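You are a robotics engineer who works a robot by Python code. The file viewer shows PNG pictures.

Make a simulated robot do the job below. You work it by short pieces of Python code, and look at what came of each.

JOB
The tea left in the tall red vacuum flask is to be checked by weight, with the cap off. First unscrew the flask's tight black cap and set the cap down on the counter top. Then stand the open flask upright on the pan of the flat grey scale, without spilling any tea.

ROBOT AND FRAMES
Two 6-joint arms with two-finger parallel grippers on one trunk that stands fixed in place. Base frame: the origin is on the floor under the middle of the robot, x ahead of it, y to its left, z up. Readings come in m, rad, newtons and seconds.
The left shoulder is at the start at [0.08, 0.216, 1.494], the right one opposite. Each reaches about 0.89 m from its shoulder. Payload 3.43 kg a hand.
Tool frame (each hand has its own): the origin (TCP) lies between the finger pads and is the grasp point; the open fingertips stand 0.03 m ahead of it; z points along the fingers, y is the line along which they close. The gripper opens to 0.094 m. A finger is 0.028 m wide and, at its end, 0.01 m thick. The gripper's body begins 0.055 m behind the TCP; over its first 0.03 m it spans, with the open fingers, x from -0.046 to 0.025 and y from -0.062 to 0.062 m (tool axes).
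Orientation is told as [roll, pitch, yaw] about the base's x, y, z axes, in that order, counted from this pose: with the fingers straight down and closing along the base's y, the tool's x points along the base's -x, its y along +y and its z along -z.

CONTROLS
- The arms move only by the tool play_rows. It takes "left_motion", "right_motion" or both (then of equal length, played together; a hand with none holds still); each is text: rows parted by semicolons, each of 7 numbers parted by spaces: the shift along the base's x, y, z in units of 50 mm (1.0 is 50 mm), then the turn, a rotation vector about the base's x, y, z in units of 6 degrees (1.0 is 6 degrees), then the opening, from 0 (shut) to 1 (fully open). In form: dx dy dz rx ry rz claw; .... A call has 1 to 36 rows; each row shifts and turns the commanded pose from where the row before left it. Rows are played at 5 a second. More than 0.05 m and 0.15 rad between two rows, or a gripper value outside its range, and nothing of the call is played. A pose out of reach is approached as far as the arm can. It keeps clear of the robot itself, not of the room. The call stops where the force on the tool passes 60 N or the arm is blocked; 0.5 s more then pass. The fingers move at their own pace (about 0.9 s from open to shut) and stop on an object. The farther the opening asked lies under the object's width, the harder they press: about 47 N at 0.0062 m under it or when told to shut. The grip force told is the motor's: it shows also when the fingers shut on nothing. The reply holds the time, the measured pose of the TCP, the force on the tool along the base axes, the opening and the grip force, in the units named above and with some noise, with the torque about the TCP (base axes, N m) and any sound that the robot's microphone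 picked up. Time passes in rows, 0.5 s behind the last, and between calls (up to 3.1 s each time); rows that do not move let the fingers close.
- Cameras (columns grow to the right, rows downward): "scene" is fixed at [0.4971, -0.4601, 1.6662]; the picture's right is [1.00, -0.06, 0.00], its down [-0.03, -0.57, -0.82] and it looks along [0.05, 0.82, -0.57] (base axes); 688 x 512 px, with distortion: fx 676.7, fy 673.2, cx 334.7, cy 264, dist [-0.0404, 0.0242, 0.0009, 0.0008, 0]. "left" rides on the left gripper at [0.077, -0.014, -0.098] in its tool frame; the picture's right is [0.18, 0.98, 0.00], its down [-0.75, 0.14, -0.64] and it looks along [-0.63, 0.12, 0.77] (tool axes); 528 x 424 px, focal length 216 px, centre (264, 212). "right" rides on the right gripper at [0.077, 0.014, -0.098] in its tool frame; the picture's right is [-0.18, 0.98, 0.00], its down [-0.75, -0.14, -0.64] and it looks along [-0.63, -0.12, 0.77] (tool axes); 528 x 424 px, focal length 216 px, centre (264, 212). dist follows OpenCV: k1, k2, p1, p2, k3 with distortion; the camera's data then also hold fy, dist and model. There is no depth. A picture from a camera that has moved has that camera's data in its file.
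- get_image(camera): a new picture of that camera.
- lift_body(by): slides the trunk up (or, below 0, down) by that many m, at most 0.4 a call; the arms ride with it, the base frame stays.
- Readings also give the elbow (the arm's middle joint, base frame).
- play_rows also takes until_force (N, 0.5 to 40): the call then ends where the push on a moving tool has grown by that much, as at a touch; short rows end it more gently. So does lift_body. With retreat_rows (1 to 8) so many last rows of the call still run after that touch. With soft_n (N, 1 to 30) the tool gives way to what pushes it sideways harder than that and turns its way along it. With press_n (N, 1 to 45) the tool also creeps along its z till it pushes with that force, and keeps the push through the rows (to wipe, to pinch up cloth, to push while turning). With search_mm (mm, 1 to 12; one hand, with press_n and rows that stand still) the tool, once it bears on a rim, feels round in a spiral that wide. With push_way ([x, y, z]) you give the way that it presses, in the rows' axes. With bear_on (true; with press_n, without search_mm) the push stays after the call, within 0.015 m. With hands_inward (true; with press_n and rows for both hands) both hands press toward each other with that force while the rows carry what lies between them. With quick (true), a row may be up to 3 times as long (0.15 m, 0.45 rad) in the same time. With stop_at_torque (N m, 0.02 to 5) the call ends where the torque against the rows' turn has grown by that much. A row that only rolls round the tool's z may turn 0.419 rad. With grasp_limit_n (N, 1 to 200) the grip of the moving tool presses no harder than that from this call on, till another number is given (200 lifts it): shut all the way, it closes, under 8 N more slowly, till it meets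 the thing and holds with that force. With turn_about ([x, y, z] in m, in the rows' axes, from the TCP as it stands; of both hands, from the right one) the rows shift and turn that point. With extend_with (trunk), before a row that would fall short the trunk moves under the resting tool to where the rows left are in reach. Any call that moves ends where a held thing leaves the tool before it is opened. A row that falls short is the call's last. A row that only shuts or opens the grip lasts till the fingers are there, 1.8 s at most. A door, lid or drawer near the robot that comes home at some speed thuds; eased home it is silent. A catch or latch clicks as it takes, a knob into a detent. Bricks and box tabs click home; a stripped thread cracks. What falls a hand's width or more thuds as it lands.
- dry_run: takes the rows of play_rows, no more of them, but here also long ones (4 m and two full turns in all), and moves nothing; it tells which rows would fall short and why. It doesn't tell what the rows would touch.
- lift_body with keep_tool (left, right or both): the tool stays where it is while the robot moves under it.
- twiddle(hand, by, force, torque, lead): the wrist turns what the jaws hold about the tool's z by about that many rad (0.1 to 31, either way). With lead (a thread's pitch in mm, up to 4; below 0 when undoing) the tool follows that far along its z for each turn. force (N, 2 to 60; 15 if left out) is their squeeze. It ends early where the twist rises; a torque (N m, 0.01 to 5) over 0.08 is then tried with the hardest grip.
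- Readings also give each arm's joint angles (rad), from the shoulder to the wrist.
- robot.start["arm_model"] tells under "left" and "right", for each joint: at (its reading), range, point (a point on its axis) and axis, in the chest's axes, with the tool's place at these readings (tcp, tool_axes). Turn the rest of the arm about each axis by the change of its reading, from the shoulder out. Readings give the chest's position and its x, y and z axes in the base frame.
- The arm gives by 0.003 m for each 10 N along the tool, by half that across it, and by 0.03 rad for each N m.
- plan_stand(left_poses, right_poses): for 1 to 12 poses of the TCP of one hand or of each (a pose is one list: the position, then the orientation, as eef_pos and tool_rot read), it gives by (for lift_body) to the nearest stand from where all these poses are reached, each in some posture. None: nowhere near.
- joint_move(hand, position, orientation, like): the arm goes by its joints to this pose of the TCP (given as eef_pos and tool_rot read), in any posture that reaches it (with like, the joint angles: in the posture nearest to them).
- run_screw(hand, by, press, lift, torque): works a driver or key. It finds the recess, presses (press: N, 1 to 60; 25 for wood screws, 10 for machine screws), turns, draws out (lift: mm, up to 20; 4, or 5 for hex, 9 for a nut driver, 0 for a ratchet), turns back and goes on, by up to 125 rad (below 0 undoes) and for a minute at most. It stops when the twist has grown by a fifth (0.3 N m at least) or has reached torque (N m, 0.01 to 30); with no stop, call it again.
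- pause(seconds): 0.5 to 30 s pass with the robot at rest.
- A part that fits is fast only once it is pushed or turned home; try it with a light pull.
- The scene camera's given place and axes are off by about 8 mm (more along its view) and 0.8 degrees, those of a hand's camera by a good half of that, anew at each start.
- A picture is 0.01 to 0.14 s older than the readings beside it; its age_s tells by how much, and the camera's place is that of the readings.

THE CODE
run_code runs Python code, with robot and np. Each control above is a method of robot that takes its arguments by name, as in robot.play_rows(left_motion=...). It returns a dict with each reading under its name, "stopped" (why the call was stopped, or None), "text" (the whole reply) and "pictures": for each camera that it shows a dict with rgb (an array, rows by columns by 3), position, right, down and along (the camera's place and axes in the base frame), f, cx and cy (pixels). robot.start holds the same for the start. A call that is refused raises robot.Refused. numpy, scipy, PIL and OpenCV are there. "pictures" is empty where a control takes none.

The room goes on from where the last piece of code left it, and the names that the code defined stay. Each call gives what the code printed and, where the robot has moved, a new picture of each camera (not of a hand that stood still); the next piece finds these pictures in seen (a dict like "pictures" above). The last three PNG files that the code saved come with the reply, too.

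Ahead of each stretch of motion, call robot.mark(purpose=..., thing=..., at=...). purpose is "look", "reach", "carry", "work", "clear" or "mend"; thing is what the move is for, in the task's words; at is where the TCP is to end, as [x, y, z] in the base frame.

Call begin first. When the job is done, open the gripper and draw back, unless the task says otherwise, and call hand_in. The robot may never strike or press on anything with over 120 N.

Request:
begin()

```text
The code runs in /workdir/runs/start0.
time_s: 0.0
left_eef_pos: [0.6831, 0.2156, 1.1704]
left_tool_rot: [-0.001, 0.001, 0.001]
left_wrist_force: [0.3, 0.6, -0.5]
left_wrist_torque: [-0.02, -0.03, -0.01]
left_width: 0.0939
left_grasp_force: 0.1
left_joint angles: [0.0, 0.85, 0.0, 1.134, 0.0, -1.984, 0.0]
left_elbow: [0.3736, 0.2133, 1.2816]
right_eef_pos: [0.6821, -0.2155, 1.1621]
right_tool_rot: [-0.002, 0.001, 0.0]
right_wrist_force: [0.0, 0.1, 0.3]
right_wrist_torque: [0.0, 0.0, -0.03]
right_width: 0.0942
right_grasp_force: 0.1
right_joint angles: [0.0, 0.841, 0.0, 1.124, 0.0, -1.965, 0.0]
right_elbow: [0.3761, -0.2155, 1.2793]
trunk travel left (down, up): [-0.825, 0.015]
chest position: [0.0002, -0.0001, 1.4946]
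chest axes: [[1.0, 0.0, -0.0003], [0.0, 1.0, 0.0], [0.0003, 0.0, 1.0]]
at 0 s; pictures: scene, right, left
```

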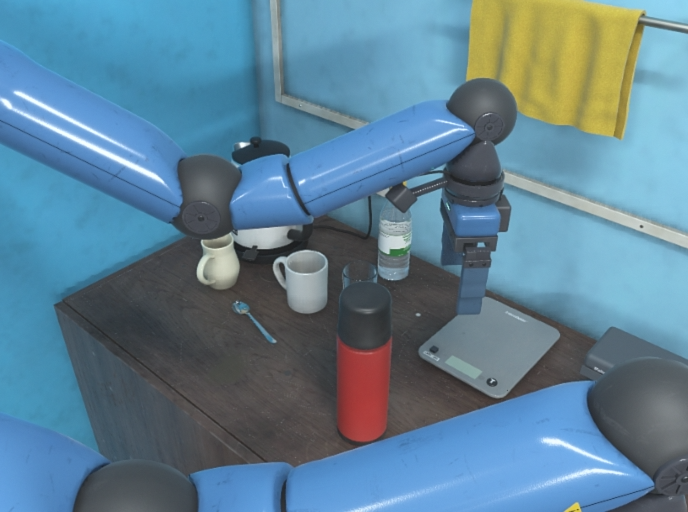

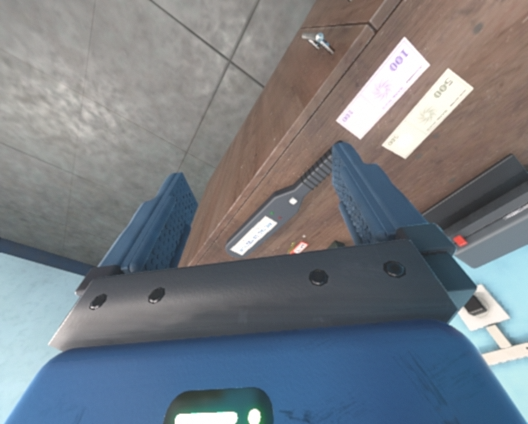

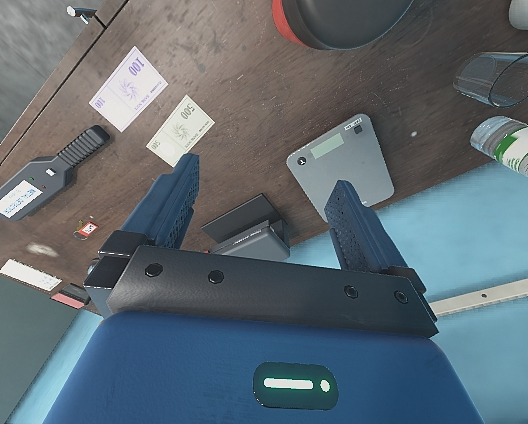

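```python
import cv2, json
from PIL import Image
print(robot.start.keys())
P=robot.start['pictures']
for k,p in P.items():
    print(k,{a:(b if a!='rgb' else b.shape) for a,b in p.items()})
    Image.fromarray(p['rgb']).resize((p['rgb'].shape[1]*2,p['rgb'].shape[0]*2),Image.LANCZOS).save(f'{k}0.png')
print(json.dumps(robot.start['arm_model'],default=lambda a:np.asarray(a).tolist()))
print([a for a in dir(robot) if not a.startswith('_')])
```

```text
dict_keys(['stopped', 'text', 'time_s', 'left_eef_pos', 'left_tool_rot', 'left_wrist_force', 'left_wrist_torque', 'left_width', 'left_grasp_force', 'left_joint angles', 'left_elbow', 'right_eef_pos', 'right_tool_rot', 'right_wrist_force', 'right_wrist_torque', 'right_width', 'right_grasp_force', 'right_joint angles', 'right_elbow', 'trunk travel left (down, up)', 'chest position', 'chest axes', 'pictures', 'arm_model'])
scene {'position': array([ 0.4971, -0.4601,  1.6662]), 'right': array([ 0.9984, -0.0558,  0.    ]), 'down': array([-0.0318, -0.5688, -0.8219]), 'along': array([ 0.0459,  0.8206, -0.5696]), 'f': 676.7, 'cx': 334.7, 'cy': 264.0, 'fy': 673.2, 'dist': array([-0.0404,  0.0242,  0.0009,  0.0008,  0.    ]), 'model': 'radial', 'age_s': 0.112, 'rgb': (512, 688, 3)}
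right {'position': array([ 0.6064, -0.2004,  1.2599]), 'right': array([1.834e-01, 9.830e-01, 3.000e-04]), 'down': array([ 0.7541, -0.1408,  0.6415]), 'along': array([ 0.6306, -0.1174, -0.7672]), 'f': 216.5, 'cx': 264.0, 'cy': 212.0, 'age_s': 0.134, 'rgb': (424, 528, 3)}
left {'position': array([0.6061, 0.2008, 1.2679]), 'right': array([-1.844e-01,  9.829e-01,  6.000e-04]), 'down': array([0.7543, 0.1412, 0.641 ]), 'along': array([ 0.63  ,  0.1187, -0.7675]), 'f': 216.5, 'cx': 264.0, 'cy': 212.0, 'age_s': 0.103, 'rgb': (424, 528, 3)}
{"left": {"at": [0.0, 0.84928, 0.0, 1.13429, 0.00017, -1.98374, 0.00035], "range": [[-1.8675, 1.8675], [-1.15192, 2.16421], [0.0, 0.0], [0.03491, 2.56563], [-2.86234, 2.86234], [-2.00713, 2.00713], [-3.00197, 3.00197]], "point": [[0.0794, 0.2156, 0.1021], [0.0795, 0.2156, 0.0002], [0.1611, 0.2156, -0.0716], [0.3761, 0.2156, -0.2113], [0.4841, 0.2157, -0.2044], [0.6818, 0.2157, -0.1177], [0.6818, 0.2156, -0.1877]], "axis": [[-0.0003, 0.0, 1.0], [0.0, -1.0, 0.0], [0.0, 0.0, 0.0], [0.0, -1.0, 0.0], [-0.9159, 0.0, -0.4015], [-0.0001, -1.0, 0.0002], [-0.0003, 0.0002, 1.0]], "slides": [false, false, false, false, false, false, false], "tcp": [0.6819, 0.2156, -0.3227], "tool_axes": [[-1.0, -0.0002, -0.0003], [-0.0002, 1.0, -0.0002], [0.0003, -0.0002, -1.0]]}, "right": {"at": [0.0, 0.84055, 0.0, 1.12452, -0.00017, -1.96489, -0.00017], "range": [[-1.8675, 1.8675], [-1.15192, 2.16421], [0.0, 0.0], [0.03491, 2.56563], [-2.86234, 2.86234], [-2.00713, 2.00713], [-3.00197, 3.00197]], "point": [[0.0794, -0.2156, 0.1021], [0.0795, -0.2156, 0.0002], [0.1605, -0.2156, -0.0723], [0.3743, -0.2156, -0.2139], [0.4823, -0.2156, -0.209], [0.6816, -0.2156, -0.126], [0.6817, -0.2156, -0.196]], "axis": [[0.0003, 0.0, -1.0], [0.0, -1.0, 0.0], [0.0, 0.0, 0.0], [0.0, -1.0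, 0.0], [0.9232, 0.0, 0.3844], [0.0, -1.0, 0.0002], [0.0004, -0.0002, -1.0]], "slides": [false, false, false, false, false, false, false], "tcp": [0.6817, -0.2156, -0.331], "tool_axes": [[-1.0, -0.0002, -0.0004], [-0.0002, 1.0, -0.0002], [0.0004, -0.0002, -1.0]]}}
['Refused', 'start']
at 0 s; pictures: scene0.png, right0.png, left0.png
```

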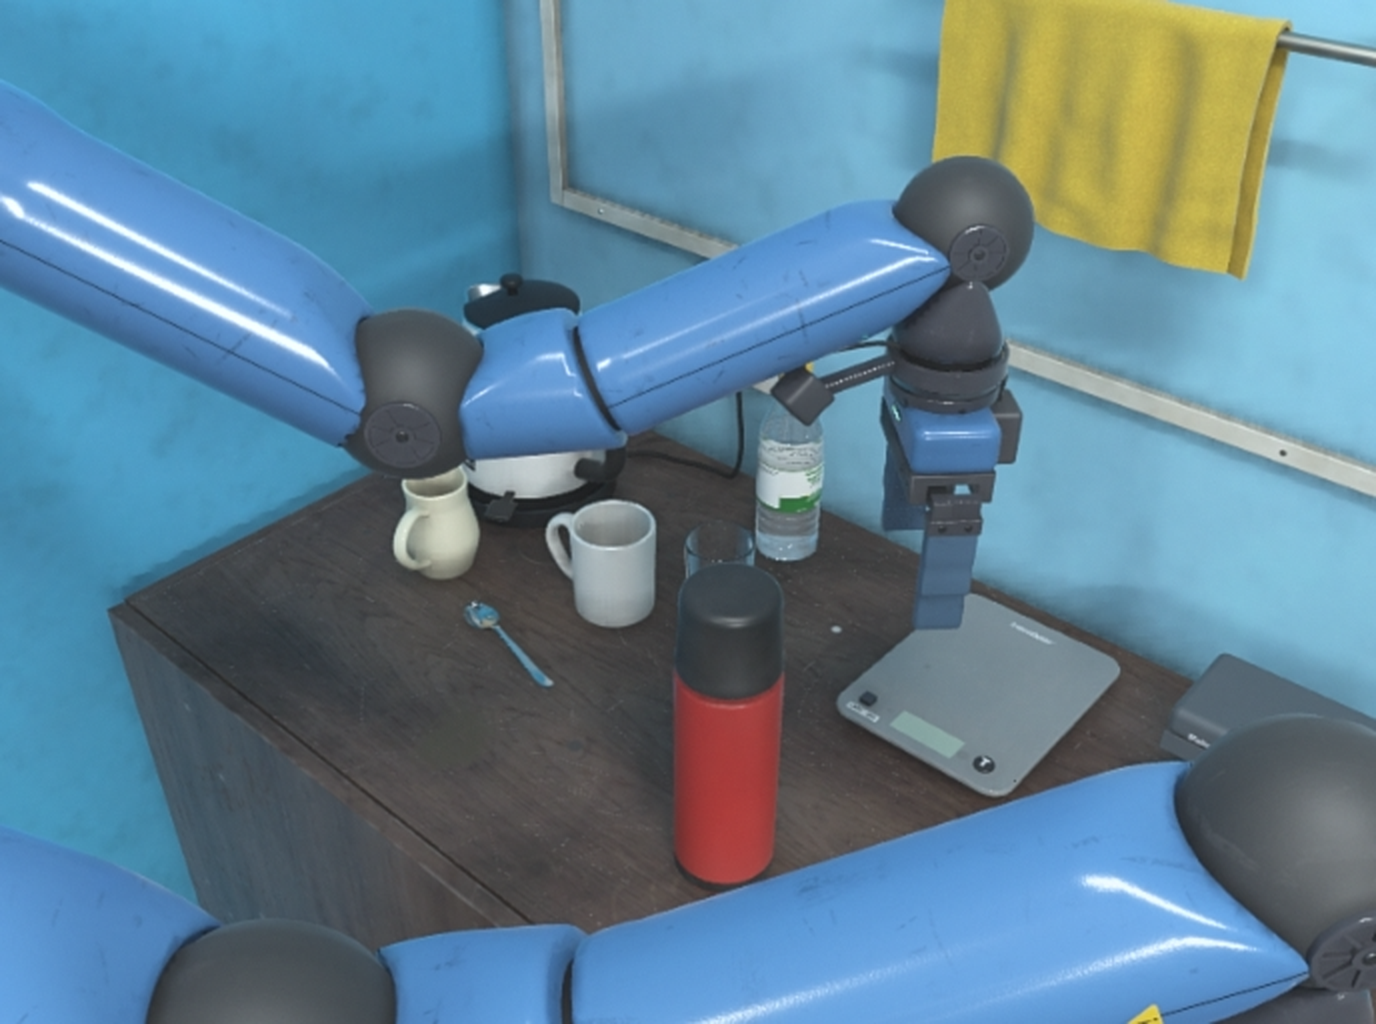

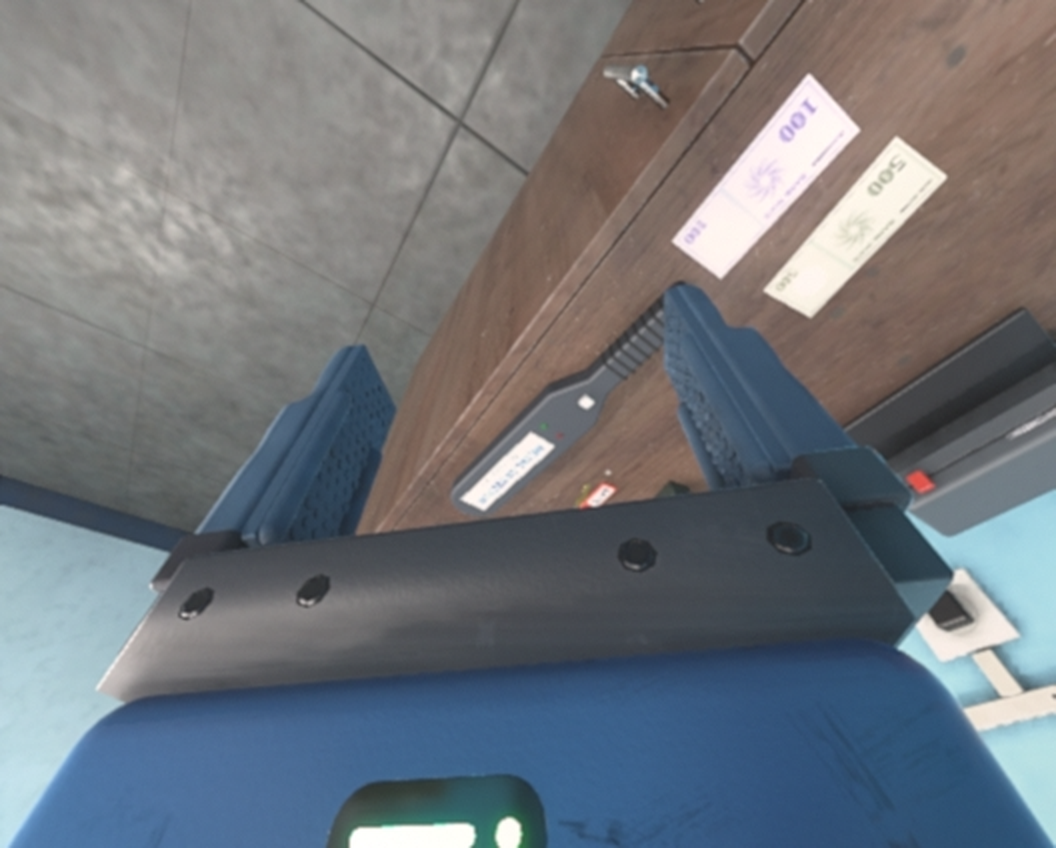

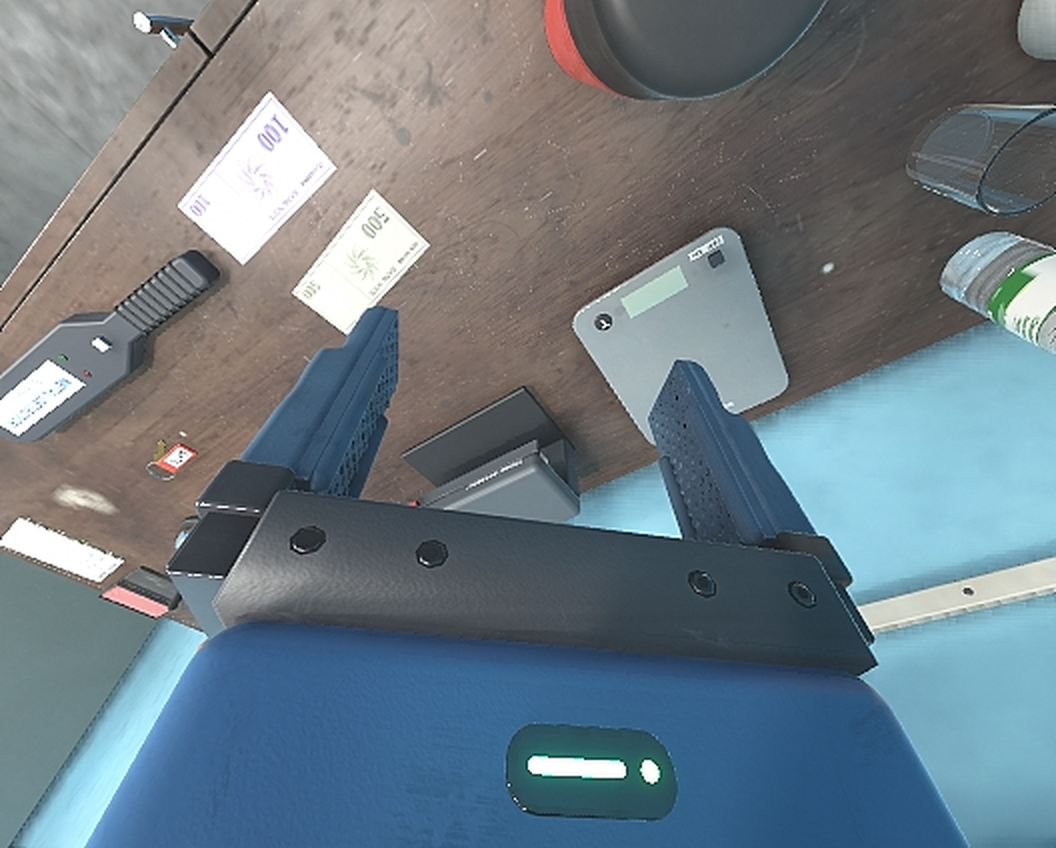

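```python
from scipy.spatial.transform import Rotation as Rot
from scipy.optimize import least_squares
np.set_printoptions(precision=4,suppress=True)
def K_(p): return np.array([[p['f'],0,p['cx']],[0,p.get('fy',p['f']),p['cy']],[0,0,1.]])
def Rm(p): return np.array([p['right'],p['down'],p['along']])
def ray(p,u,v):
    n=cv2.undistortPoints(np.array([[[u,v]]],float),K_(p),np.array(p.get('dist',np.zeros(5)),float))[0,0]
    d=Rm(p).T@np.array([n[0],n[1],1.]); return np.array(p['position']),d/np.linalg.norm(d)
def proj(p,X):
    X=np.atleast_2d(X); c=(X-p['position'])@Rm(p).T
    uv,_=cv2.projectPoints(c.astype(float),np.zeros(3),np.zeros(3),K_(p),np.array(p.get('dist',np.zeros(5)),float)); return uv[:,0]
def tri(*rs):
    A=np.zeros((3,3));b=np.zeros(3)
    for o,d in rs:
        M=np.eye(3)-np.outer(d,d);A+=M;b+=M@o
    X=np.linalg.solve(A,b)
    return X,[float(np.linalg.norm(np.cross(X-o,d))) for o,d in rs]
def onz(p,u,v,z):
    o,d=ray(p,u,v);return o+d*(z-o[2])/d[2]
S,L,R=P['scene'],P['left'],P['right']
h=lambda a:((a[0]-.5)/2,(a[1]-.5)/2)
for n,a,b in [('tare',(984,763),(603,321)),('on',(868,698),(714,259)),('spot',(836,629),(827,268))]:
    print(n,tri(ray(S,*h(a)),ray(L,*h(b))))
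for n,a,b in [('100a',(809,74),(270,92)),('100b',(859,130),(336,168)),('100c',(721,278),(243,263)),('100d',(672,241),(177,207)),('500a',(897,137),(373,190)),('500b',(946,176),(430,244)),('500d',(764,290),(292,293)),('wand btn',(586,401),(101,344))]:
    print(n,tri(ray(R,*h(a)),ray(L,*h(b))))
def crop(p,box,s,name):
    im=Image.fromarray(p['rgb']).crop(box); im.resize((im.width*s,im.height*s),Image.BICUBIC).save(name)
crop(S,(310,250,430,460),6,'a.png')
crop(S,(400,270,600,420),6,'b.png')
crop(L,(250,0,450,80),6,'c.png')
```

```text
tare (array([0.7856, 0.3065, 0.8906]), [0.007511903920204766, 0.007511903920204475])
on (array([0.7046, 0.3745, 0.9069]), [0.004611682018930616, 0.004611682018930667])
spot (array([0.6947, 0.475 , 0.9008]), [0.003833617772810916, 0.0038336177728109547])
100a (array([0.6561, 0.0059, 0.8416]), [0.004431221721103507, 0.0044312217211037105])
100b (array([0.6999, 0.0524, 0.8435]), [0.004193195867403904, 0.004193195867403587])
100c (array([ 0.8024, -0.0444,  0.8428]), [0.002051881445096698, 0.0020518814450966837])
100d (array([ 0.7596, -0.0921,  0.8413]), [0.003181396060004789, 0.0031813960600047307])
500a (array([0.7106, 0.0831, 0.8449]), [0.004548449227722775, 0.0045484492277230665])
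500b (array([0.7478, 0.134 , 0.8448]), [0.004196209571645533, 0.004196209571645568])
500d (array([ 0.8233, -0.0014,  0.8443]), [0.0031542986575169934, 0.0031542986575173004])
wand btn (array([ 0.9046, -0.1903,  0.872 ]), [0.0009856846532106161, 0.0009856846532109397])
at 0 s; pictures: a.png, b.png, c.png
```

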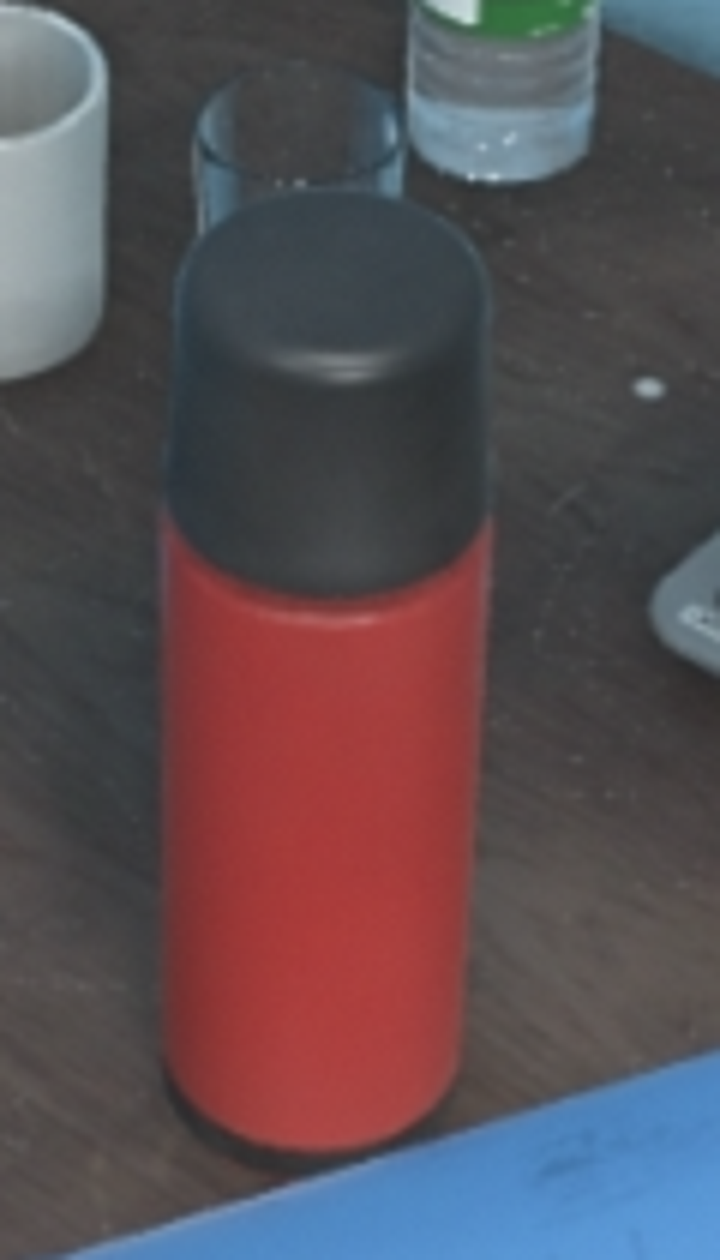

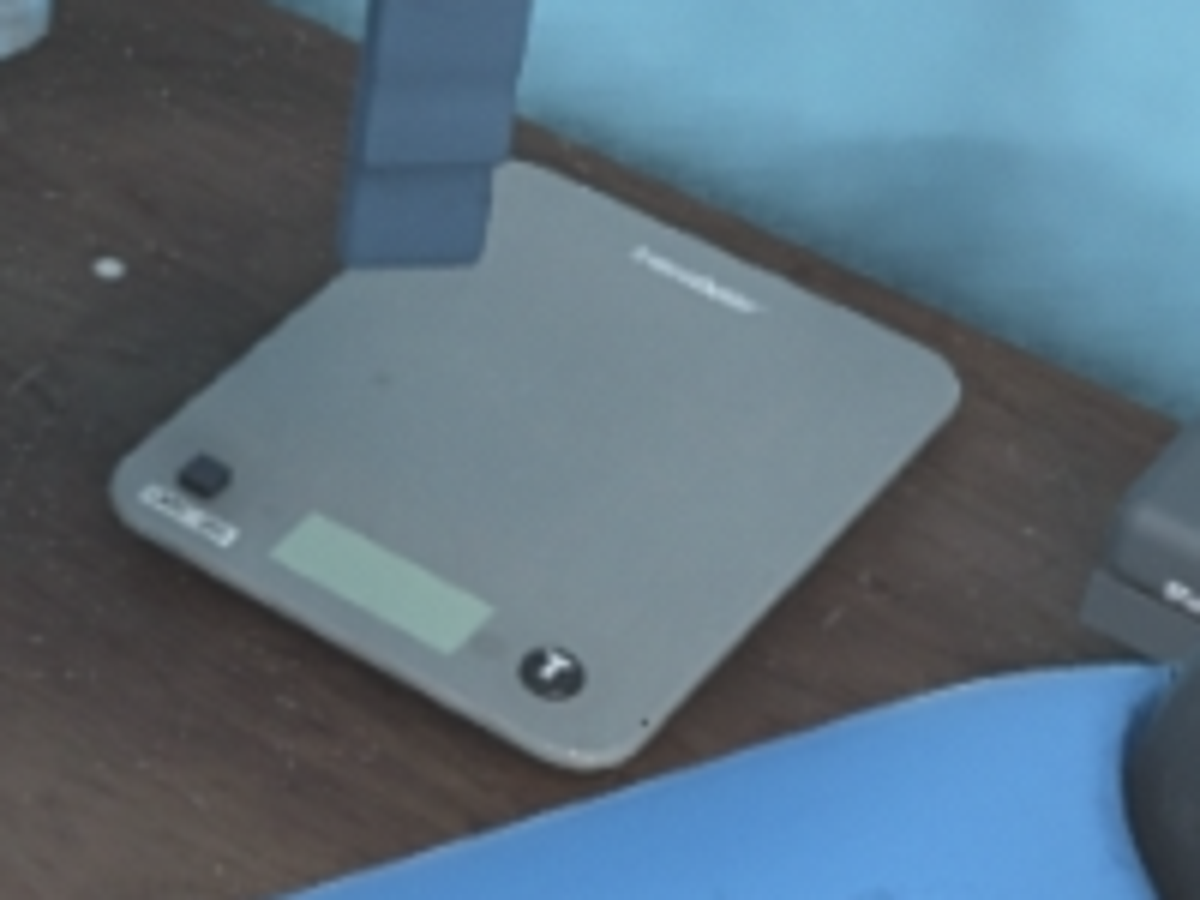

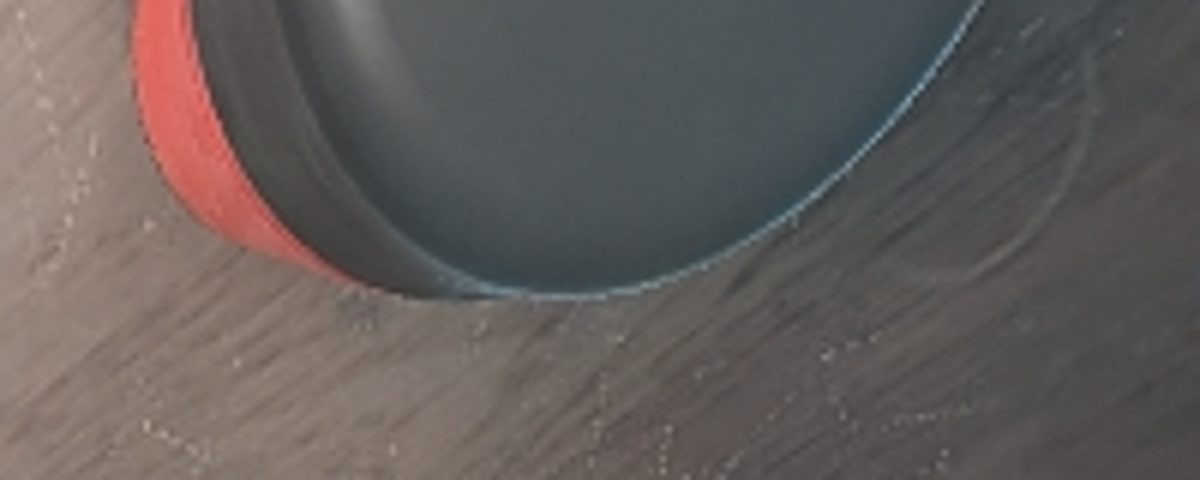

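```python
st=robot.start
tl=np.array(st['left_eef_pos'])
print('tip near',proj(S,[tl+[-.014,-.057,-.03],tl+[.014,-.057,-.03],tl+[-.014,-.047,-.03],tl+[-.014,.047,-.03],tl+[-.014,.057,-.03]]))
ch=np.array(st['chest position'])
am=st['arm_model']
for s in ['left','right']:
    print(s,proj(S,np.array(am[s]['point'])+ch))
# average a number of pictures to lower the grain
def avg(cam,n=8):
    ps=[robot.get_image(camera=cam)['pictures'][cam] for i in range(n)]
    p=dict(ps[-1]);p['rgb']=np.mean([q['rgb'].astype(float) for q in ps],0).round().astype(np.uint8)
    for k in ['position','right','down','along']: p[k]=np.mean([q[k] for q in ps],0)
    return p
r=robot.get_image(camera='scene');print(r['text'])
crop(S,(420,180,540,330),8,'a.png')
crop(L,(80,130,440,350),4,'b.png')
crop(R,(80,120,440,340),4,'c.png')
```

```text
tip near [[448.5098 325.7122]
 [471.4282 324.8634]
 [446.9237 320.4535]
 [433.4015 275.6795]
 [432.096  271.3621]]
left [[-189.7663  -96.0886]
 [-142.1949   23.9542]
 [ -32.7912   93.8473]
 [ 195.3918  206.4722]
 [ 290.2661  198.4168]
 [ 470.8902  123.5012]
 [ 463.9946  180.9998]]
right [[-1252.3612    14.3569]
 [ -748.1498   303.3655]
 [ -383.7647   412.4093]
 [  114.9187   556.4667]
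 [  289.243    544.0189]
 [  637.6661   440.0637]
 [  608.7675   514.9383]]
taken
at 0 s; pictures: a.png, b.png, c.png
```

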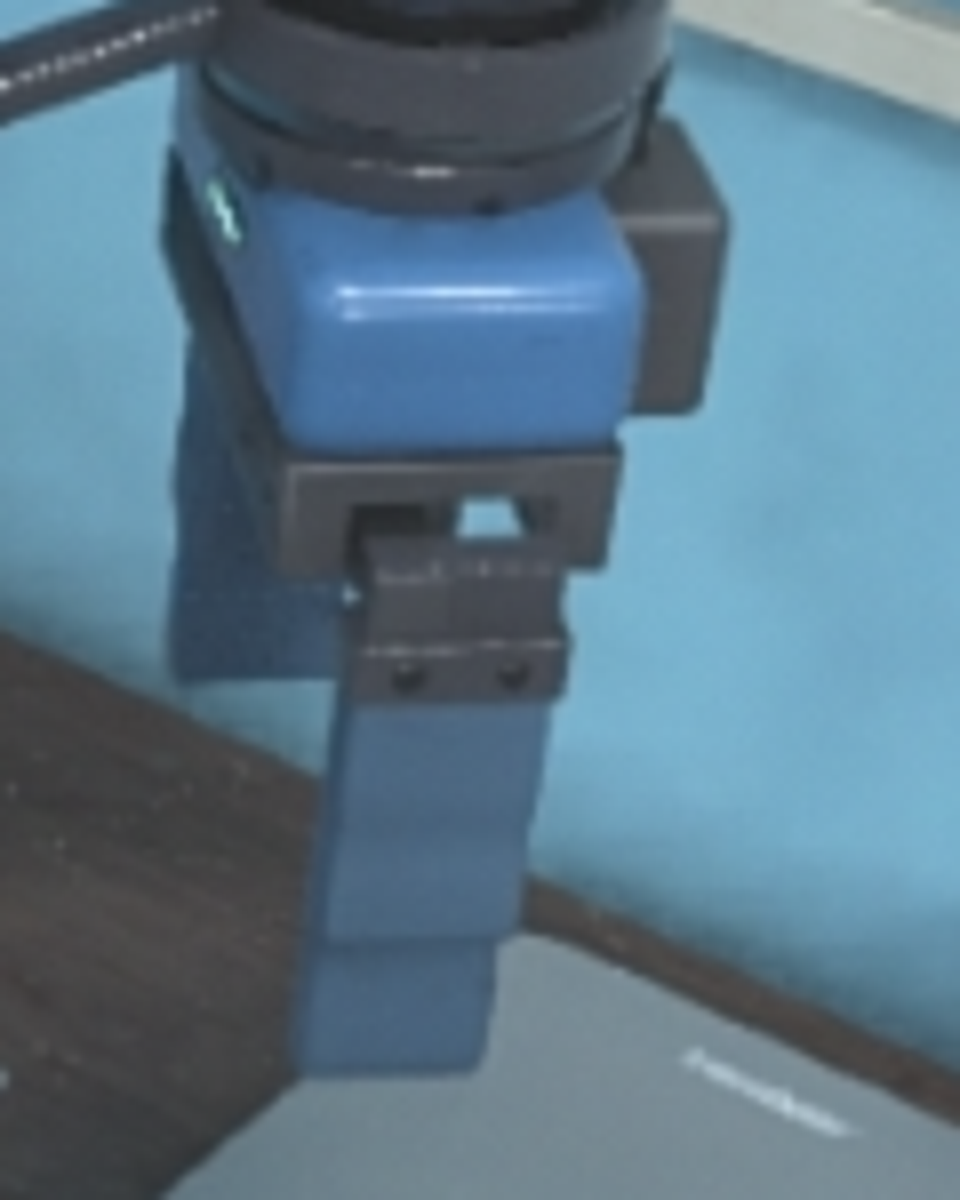

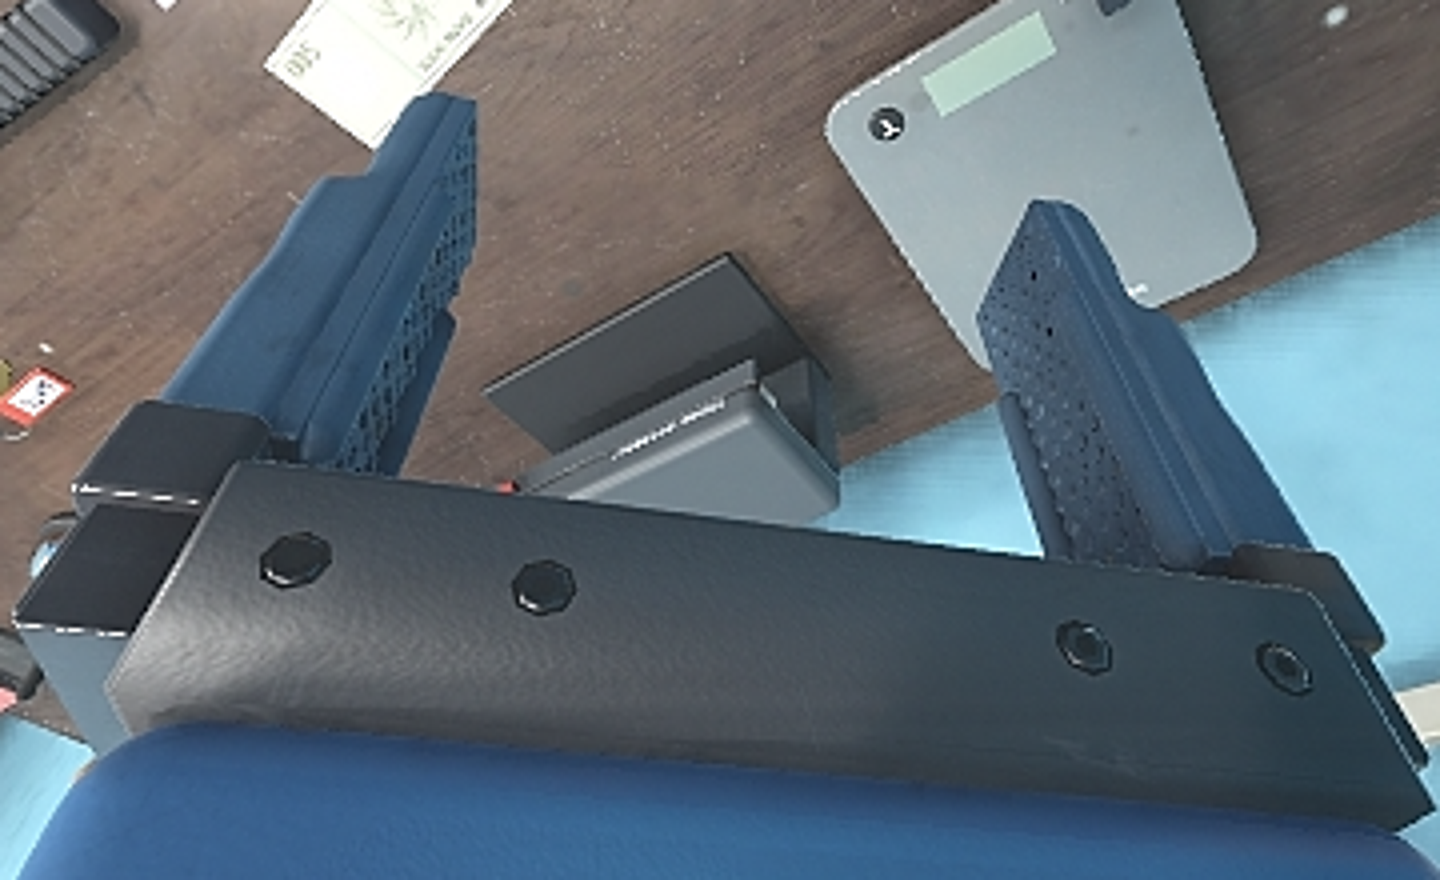

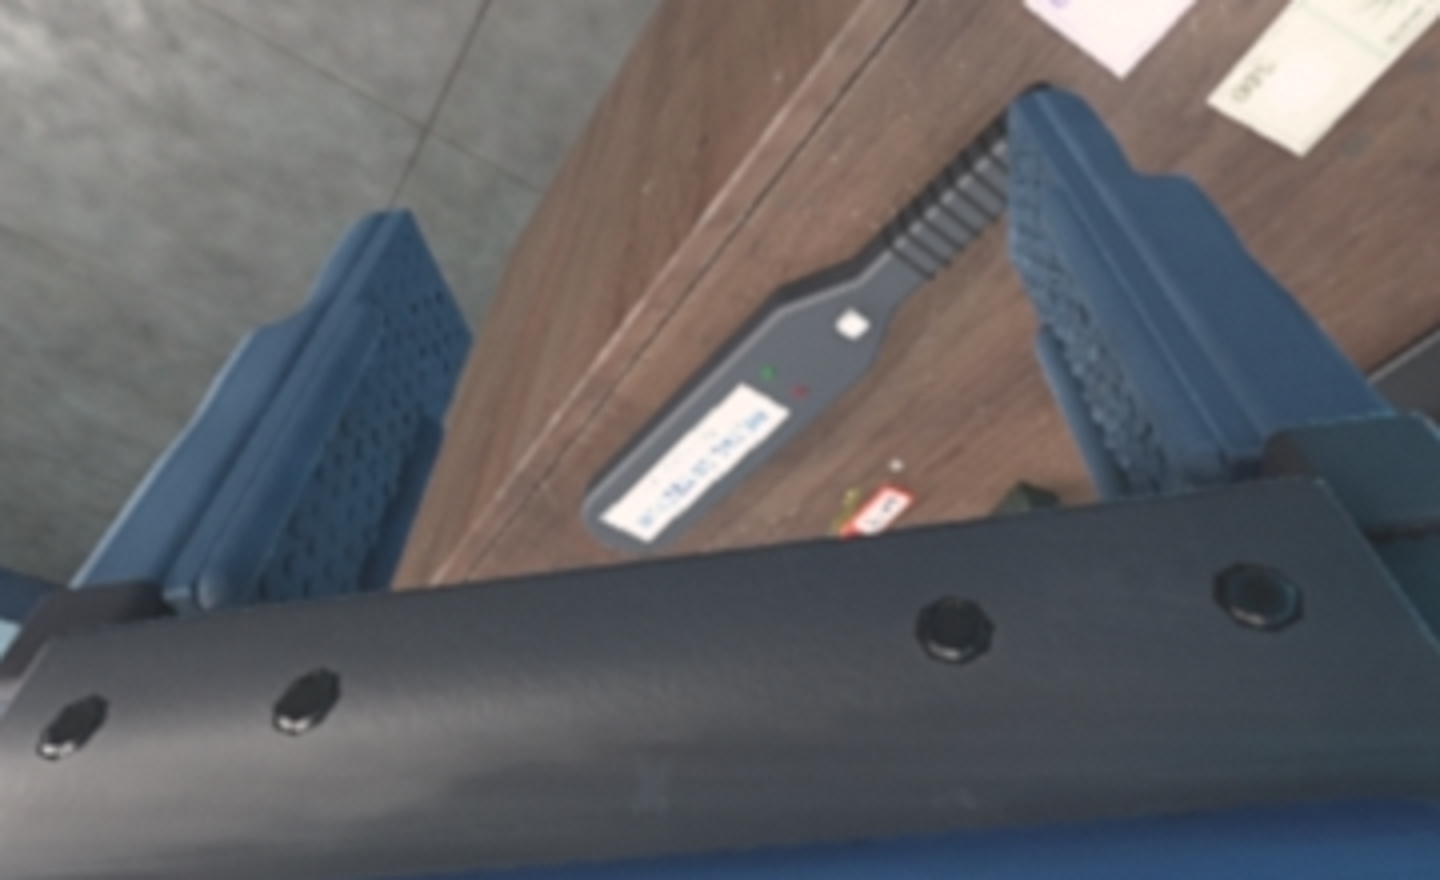

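```python
R0=np.diag([-1.,1,-1])
def toolR(rpy): return Rot.from_euler('xyz',rpy).as_matrix()@R0
def rpy_of(Rt): return Rot.from_matrix(Rt@R0.T).as_euler('xyz')
def adj(p,d):
    q=dict(p);M=Rm(p)
    U,_,Vt=np.linalg.svd(M);M=U@Vt
    q['position']=np.array(p['position'])+M.T@d[:3]
    M2=Rot.from_rotvec(d[3:6]).as_matrix()@M
    q['right'],q['down'],q['along']=M2
    return q
def cp(box,s): return lambda *pts:np.array([[box[0]+a/s-.5,box[1]+b/s-.5] for a,b in pts])
cS=cp((420,180),8);cL=cp((80,130),4);cR=cp((80,120),4);c2=cp((0,0),2);cSb=cp((400,270),6)
TL=(np.array(st['left_eef_pos']),toolR(st['left_tool_rot']));TR=(np.array(st['right_eef_pos']),toolR(st['right_tool_rot']))
tf=lambda T,X:T[0]+np.atleast_2d(X)@T[1].T
LRpts=[((809,74),(270,92)),((859,130),(336,168)),((721,278),(243,263)),((672,241),(177,207)),((897,137),(373,190)),((946,176),(430,244)),((764,290),(292,293))]
# scale top points: scene, left
SLs=[(cSb((552,673))[0],cL((886,124))[0]),(cSb((313,513))[0],cL((1057,52))[0]),(cSb((270,553))[0],cL((1037,12))[0]),(cSb((495,610))[0],cL((944,117))[0]),(cSb((450,655))[0],cL((921,78))[0]),(cSb((380,378))[0],cL((1132,131))[0])]
SLt=[(cSb((109,268))[0],cL((1336,15))[0])]
cF=cp((310,250),6);cFL=cp((250,0),6)
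def circ_d(p,uv,c,z,r):
    t=np.linspace(0,2*np.pi,721);X=np.c_[c[0]+r*np.cos(t),c[1]+r*np.sin(t),np.full_like(t,z)]
    q=proj(p,X);out=[]
    for a in uv:
        i=np.argmin(((q[:-1]-a)**2).sum(1));tt=q[i+1]-q[i-1 if i else -2];tt/=np.linalg.norm(tt);out.append(tt[0]*(a-q[i])[1]-tt[1]*(a-q[i])[0])
    return np.array(out)
def side_d(p,uv,c,r):
    out=[]
    for a in uv:
        o,d=ray(p,*a);n=np.cross(d,[0,0,1]);n/=np.linalg.norm(n)
        dist=abs(n[:2]@(np.array(c)-o[:2]));rng=np.linalg.norm(np.array(c)-o[:2])/np.linalg.norm(d[:2])
        out.append((dist-r)/rng*p['f'])
    return np.array(out)
names='zt zs hw zf sx sz sy1 sy2 fx fy r zc rc ztop rt'.split()
x0=np.r_[np.zeros(18),.85,.87,.013,.03,.025,-.065,.025,.045,.56,.24,.036,1.07,.035,1.13,.032]
def res0(x):
    s,l,r=adj(S,x[:6]),adj(L,x[6:12]),adj(R,x[12:18]);v=dict(zip(names,x[18:]));e=[]
    e+=list(x[:3]/[.005,.005,.008])+list(x[3:6]/.009)
    for k in(6,12): e+=list(x[k:k+3]/.003)+list(x[k+3:k+6]/.005)
    hw,zf=v['hw'],v['zf'];e+=[(hw-.0135)/.001,(zf-.03)/.0007,(v['sx']-.026)/.002]
    e+=list((proj(s,tf(TL,[[hw,-.056,zf],[-hw,-.056,zf],[hw,.047,zf]]))-cS((305,1076),(480,1072),(174,680))).ravel()/1.)
    F=[[hw,-.047,zf],[-hw,-.047,zf],[hw,.047,zf],[-hw,.047,zf]]
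    Sc=[[v['sx'],y,v['sz']] for y in(-v['sy2'],-v['sy1'],v['sy1'],v['sy2'])]
    e+=list((proj(l,tf(TL,F))-cL((475,100),(476,245),(1031,200),(976,315))).ravel()/1.)
    e+=list((proj(r,tf(TR,F))-cR((408,209),(472,335),(1010,100),(1008,250))).ravel()/1.)
    e+=list((proj(l,tf(TL,Sc))-cL((295,560),(544,587),(1084,647),(1284,667))).ravel()/1.)
    e+=list((proj(r,tf(TR,Sc))-cR((72,727),(306,701),(954,628),(1258,596))).ravel()/1.)
    for a,b in LRpts: e+=list((proj(r,onz(l,*c2(b)[0],v['zt']))[0]-c2(a)[0])/.8)
    for a,b in SLs: e+=list((proj(l,onz(s,*a,v['zs']))[0]-b)/.7)
    for a,b in SLt: e+=list((proj(l,onz(s,*a,v['zt']))[0]-b)/.7)
    e+=[(v['zs']-v['zt']-.018)/.006]
    c=(v['fx'],v['fy'])
    e+=list(side_d(s,cF((161,560),(162,800),(163,1040),(493,560),(478,800),(463,1040)),c,v['r'])/.7)
    e+=list(circ_d(s,cF((300,1175),(230,1156),(180,1110)),c,v['zt']+.001,v['r']-.001)/1.)
    e+=list(circ_d(s,cF((200,556),(260,590),(330,598),(400,587),(460,551)),c,v['zc'],v['rc'])/.7)
    e+=list(circ_d(s,cF((330,187),(250,203),(420,205),(195,250),(473,255)),c,v['ztop']-.002,v['rt'])/1.)
    e+=list(circ_d(l,cFL((192,10),(205,90),(245,180),(300,245),(350,280)),c,v['zc'],v['rc'])/1.)
    e+=list(circ_d(l,cFL((600,298),(700,270),(800,212),(900,116),(980,10)),c,v['ztop']-.003,v['rt']+.0005)/1.)
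    return np.array(e)
sol=least_squares(res0,x0,x_scale=.01,diff_step=None)
x=sol.x;sd=np.sqrt(np.diag(np.linalg.inv(sol.jac.T@sol.jac)))
print(sol.cost,len(sol.fun));print(x[:18].reshape(3,6))
for n,a,b in zip(names,x[18:],sd[18:]):print(n,round(a,4),round(b,4))
print(np.round(sol.fun,1))
```

```text
16.35357508341367 117
[[-0.0046  0.004   0.0039  0.0117  0.0052 -0.0021]
 [-0.0015 -0.0015 -0.0044 -0.0038  0.      0.0046]
 [ 0.002   0.0001  0.006   0.0007 -0.003  -0.0052]]
zt 0.8493 0.0019
zs 0.8675 0.0024
hw 0.0134 0.0003
zf 0.0298 0.0007
sx 0.0252 0.0009
sz -0.0639 0.001
sy1 0.0207 0.0004
sy2 0.0378 0.0007
fx 0.5672 0.0008
fy 0.2417 0.0009
r 0.0383 0.0005
zc 1.0482 0.0017
rc 0.0378 0.0007
ztop 1.1099 0.0018
rt 0.0335 0.0008
[-0.9  0.8  0.5  1.3  0.6 -0.2 -0.5 -0.5 -1.5 -0.8  0.   0.9  0.7  0.
  2.   0.1 -0.6 -1.  -0.1 -0.3 -0.4 -0.7 -0.1 -0.6 -0.5  0.1  0.1  0.3
  0.8  0.2 -1.2 -0.1 -0.3 -0.3  0.5  0.6 -0.5  0.5  0.5 -0.  -0.1 -0.1
  0.4 -0.   0.1 -0.2  0.1 -0.1 -0.2  0.   0.2 -0.3  0.1  0.2  0.   0.1
  0.1 -0.3 -0.4  0.9 -0.2  0.2 -0.  -0.1 -1.1 -0.1  0.1 -0.6  0.7  0.5
  0.  -0.6  0.4  0.7  0.6 -0.7 -0.6  0.2  0.3 -0.8 -0.2 -0.1  0.8  0.8
 -0.6 -0.4 -0.3  0.   0.1  0.1  0.1  0.2  0.1 -0.1 -0.6 -0.3 -0.   0.2
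  0.8  0.1 -0.3 -1.2  0.5  0.1  0.4 -0.7 -0.7 -0.2  0.5  0.3 -0.1 -0.2
  0.5 -0.  -0.  -0.3 -0. ]
at 0 s; pictures: none, as the robot has not moved
```

```python
dS,dL,dR=x[:6].copy(),x[6:12].copy(),x[12:18].copy()
s,l,r=adj(S,dS),adj(L,dL),adj(R,dR)
zt=.85;zs=.868
for n,a in [('scale front-left',(88,497)),('front-right',(598,785)),('back-right',(985,372)),('back-left',(485,143)),('tare',(552,673)),('switch',(205,478))]:
    print(n,onz(s,*cSb(a)[0],zs))
for n,a in [('mug',(614,600)),('bottle',(787,542)),('jug',(440,560)),('spoon1',(468,605)),('spoon2',(550,685)),('corner',(110,610)),('edge',(500,922)),('back1',(975,580)),('back2',(1190,680)),('kettle',(540,490))]:
    print(n,onz(s,*c2(a)[0],zt))
print('glass',onz(l,*c2((950,148))[0],zt))
def top(p,z,name=None):
    xs=np.linspace(1.15,.1,1051);ys=np.linspace(.85,-.35,1201)
    X=np.stack(np.meshgrid(xs,ys,indexing='ij'),-1).reshape(-1,2);X=np.c_[X,np.full(len(X),z)]
    c=(X-p['position'])@Rm(p).T;n=c[:,:2]/np.maximum(c[:,2:],1e-3);r2=(n**2).sum(1,keepdims=True)
    D=p.get('dist',np.zeros(5));n=n*(1+D[0]*r2+D[1]*r2**2)
    uv=(n*[p['f'],p.get('fy',p['f'])]+[p['cx'],p['cy']]).reshape(1051,1201,2).astype(np.float32)
    im=cv2.remap(p['rgb'],uv[...,0],uv[...,1],cv2.INTER_LINEAR)
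    for xx in np.arange(.1,1.15,.1):
        k=int(round((1.15-xx)*1000));cv2.line(im,(0,k),(1200,k),(255,255,0),1);cv2.putText(im,f'x{xx:.1f}',(2,k-3),0,.5,(255,255,0))
    for yy in np.arange(-.3,.85,.1):
        k=int(round((.85-yy)*1000));cv2.line(im,(k,0),(k,1050),(255,255,0),1);cv2.putText(im,f'y{yy:.1f}',(k+2,14),0,.5,(255,255,0))
    if name:Image.fromarray(im).save(name)
    return im
top(s,zt,'a.png');top(l,zt,'b.png');top(r,zt,'c.png')
```

```text
scale front-left [0.6693 0.386  0.868 ]
front-right [0.7866 0.2679 0.868 ]
back-right [0.9422 0.4239 0.868 ]
back-left [0.8195 0.5421 0.868 ]
tare [0.7844 0.3091 0.868 ]
switch [0.7039 0.3919 0.868 ]
mug [0.4885 0.5653 0.85  ]
bottle [0.6664 0.6506 0.85  ]
jug [0.3151 0.6404 0.85  ]
spoon1 [0.3483 0.5657 0.85  ]
spoon2 [0.4292 0.4463 0.85  ]
corner [0.0031 0.5778 0.85  ]
edge [0.3973 0.1873 0.85  ]
back1 [0.8428 0.5762 0.85  ]
back2 [1.0006 0.4192 0.85  ]
kettle [0.4123 0.7619 0.85  ]
glass [0.5886 0.5474 0.85  ]
at 0 s; pictures: a.png, b.png, c.png
```

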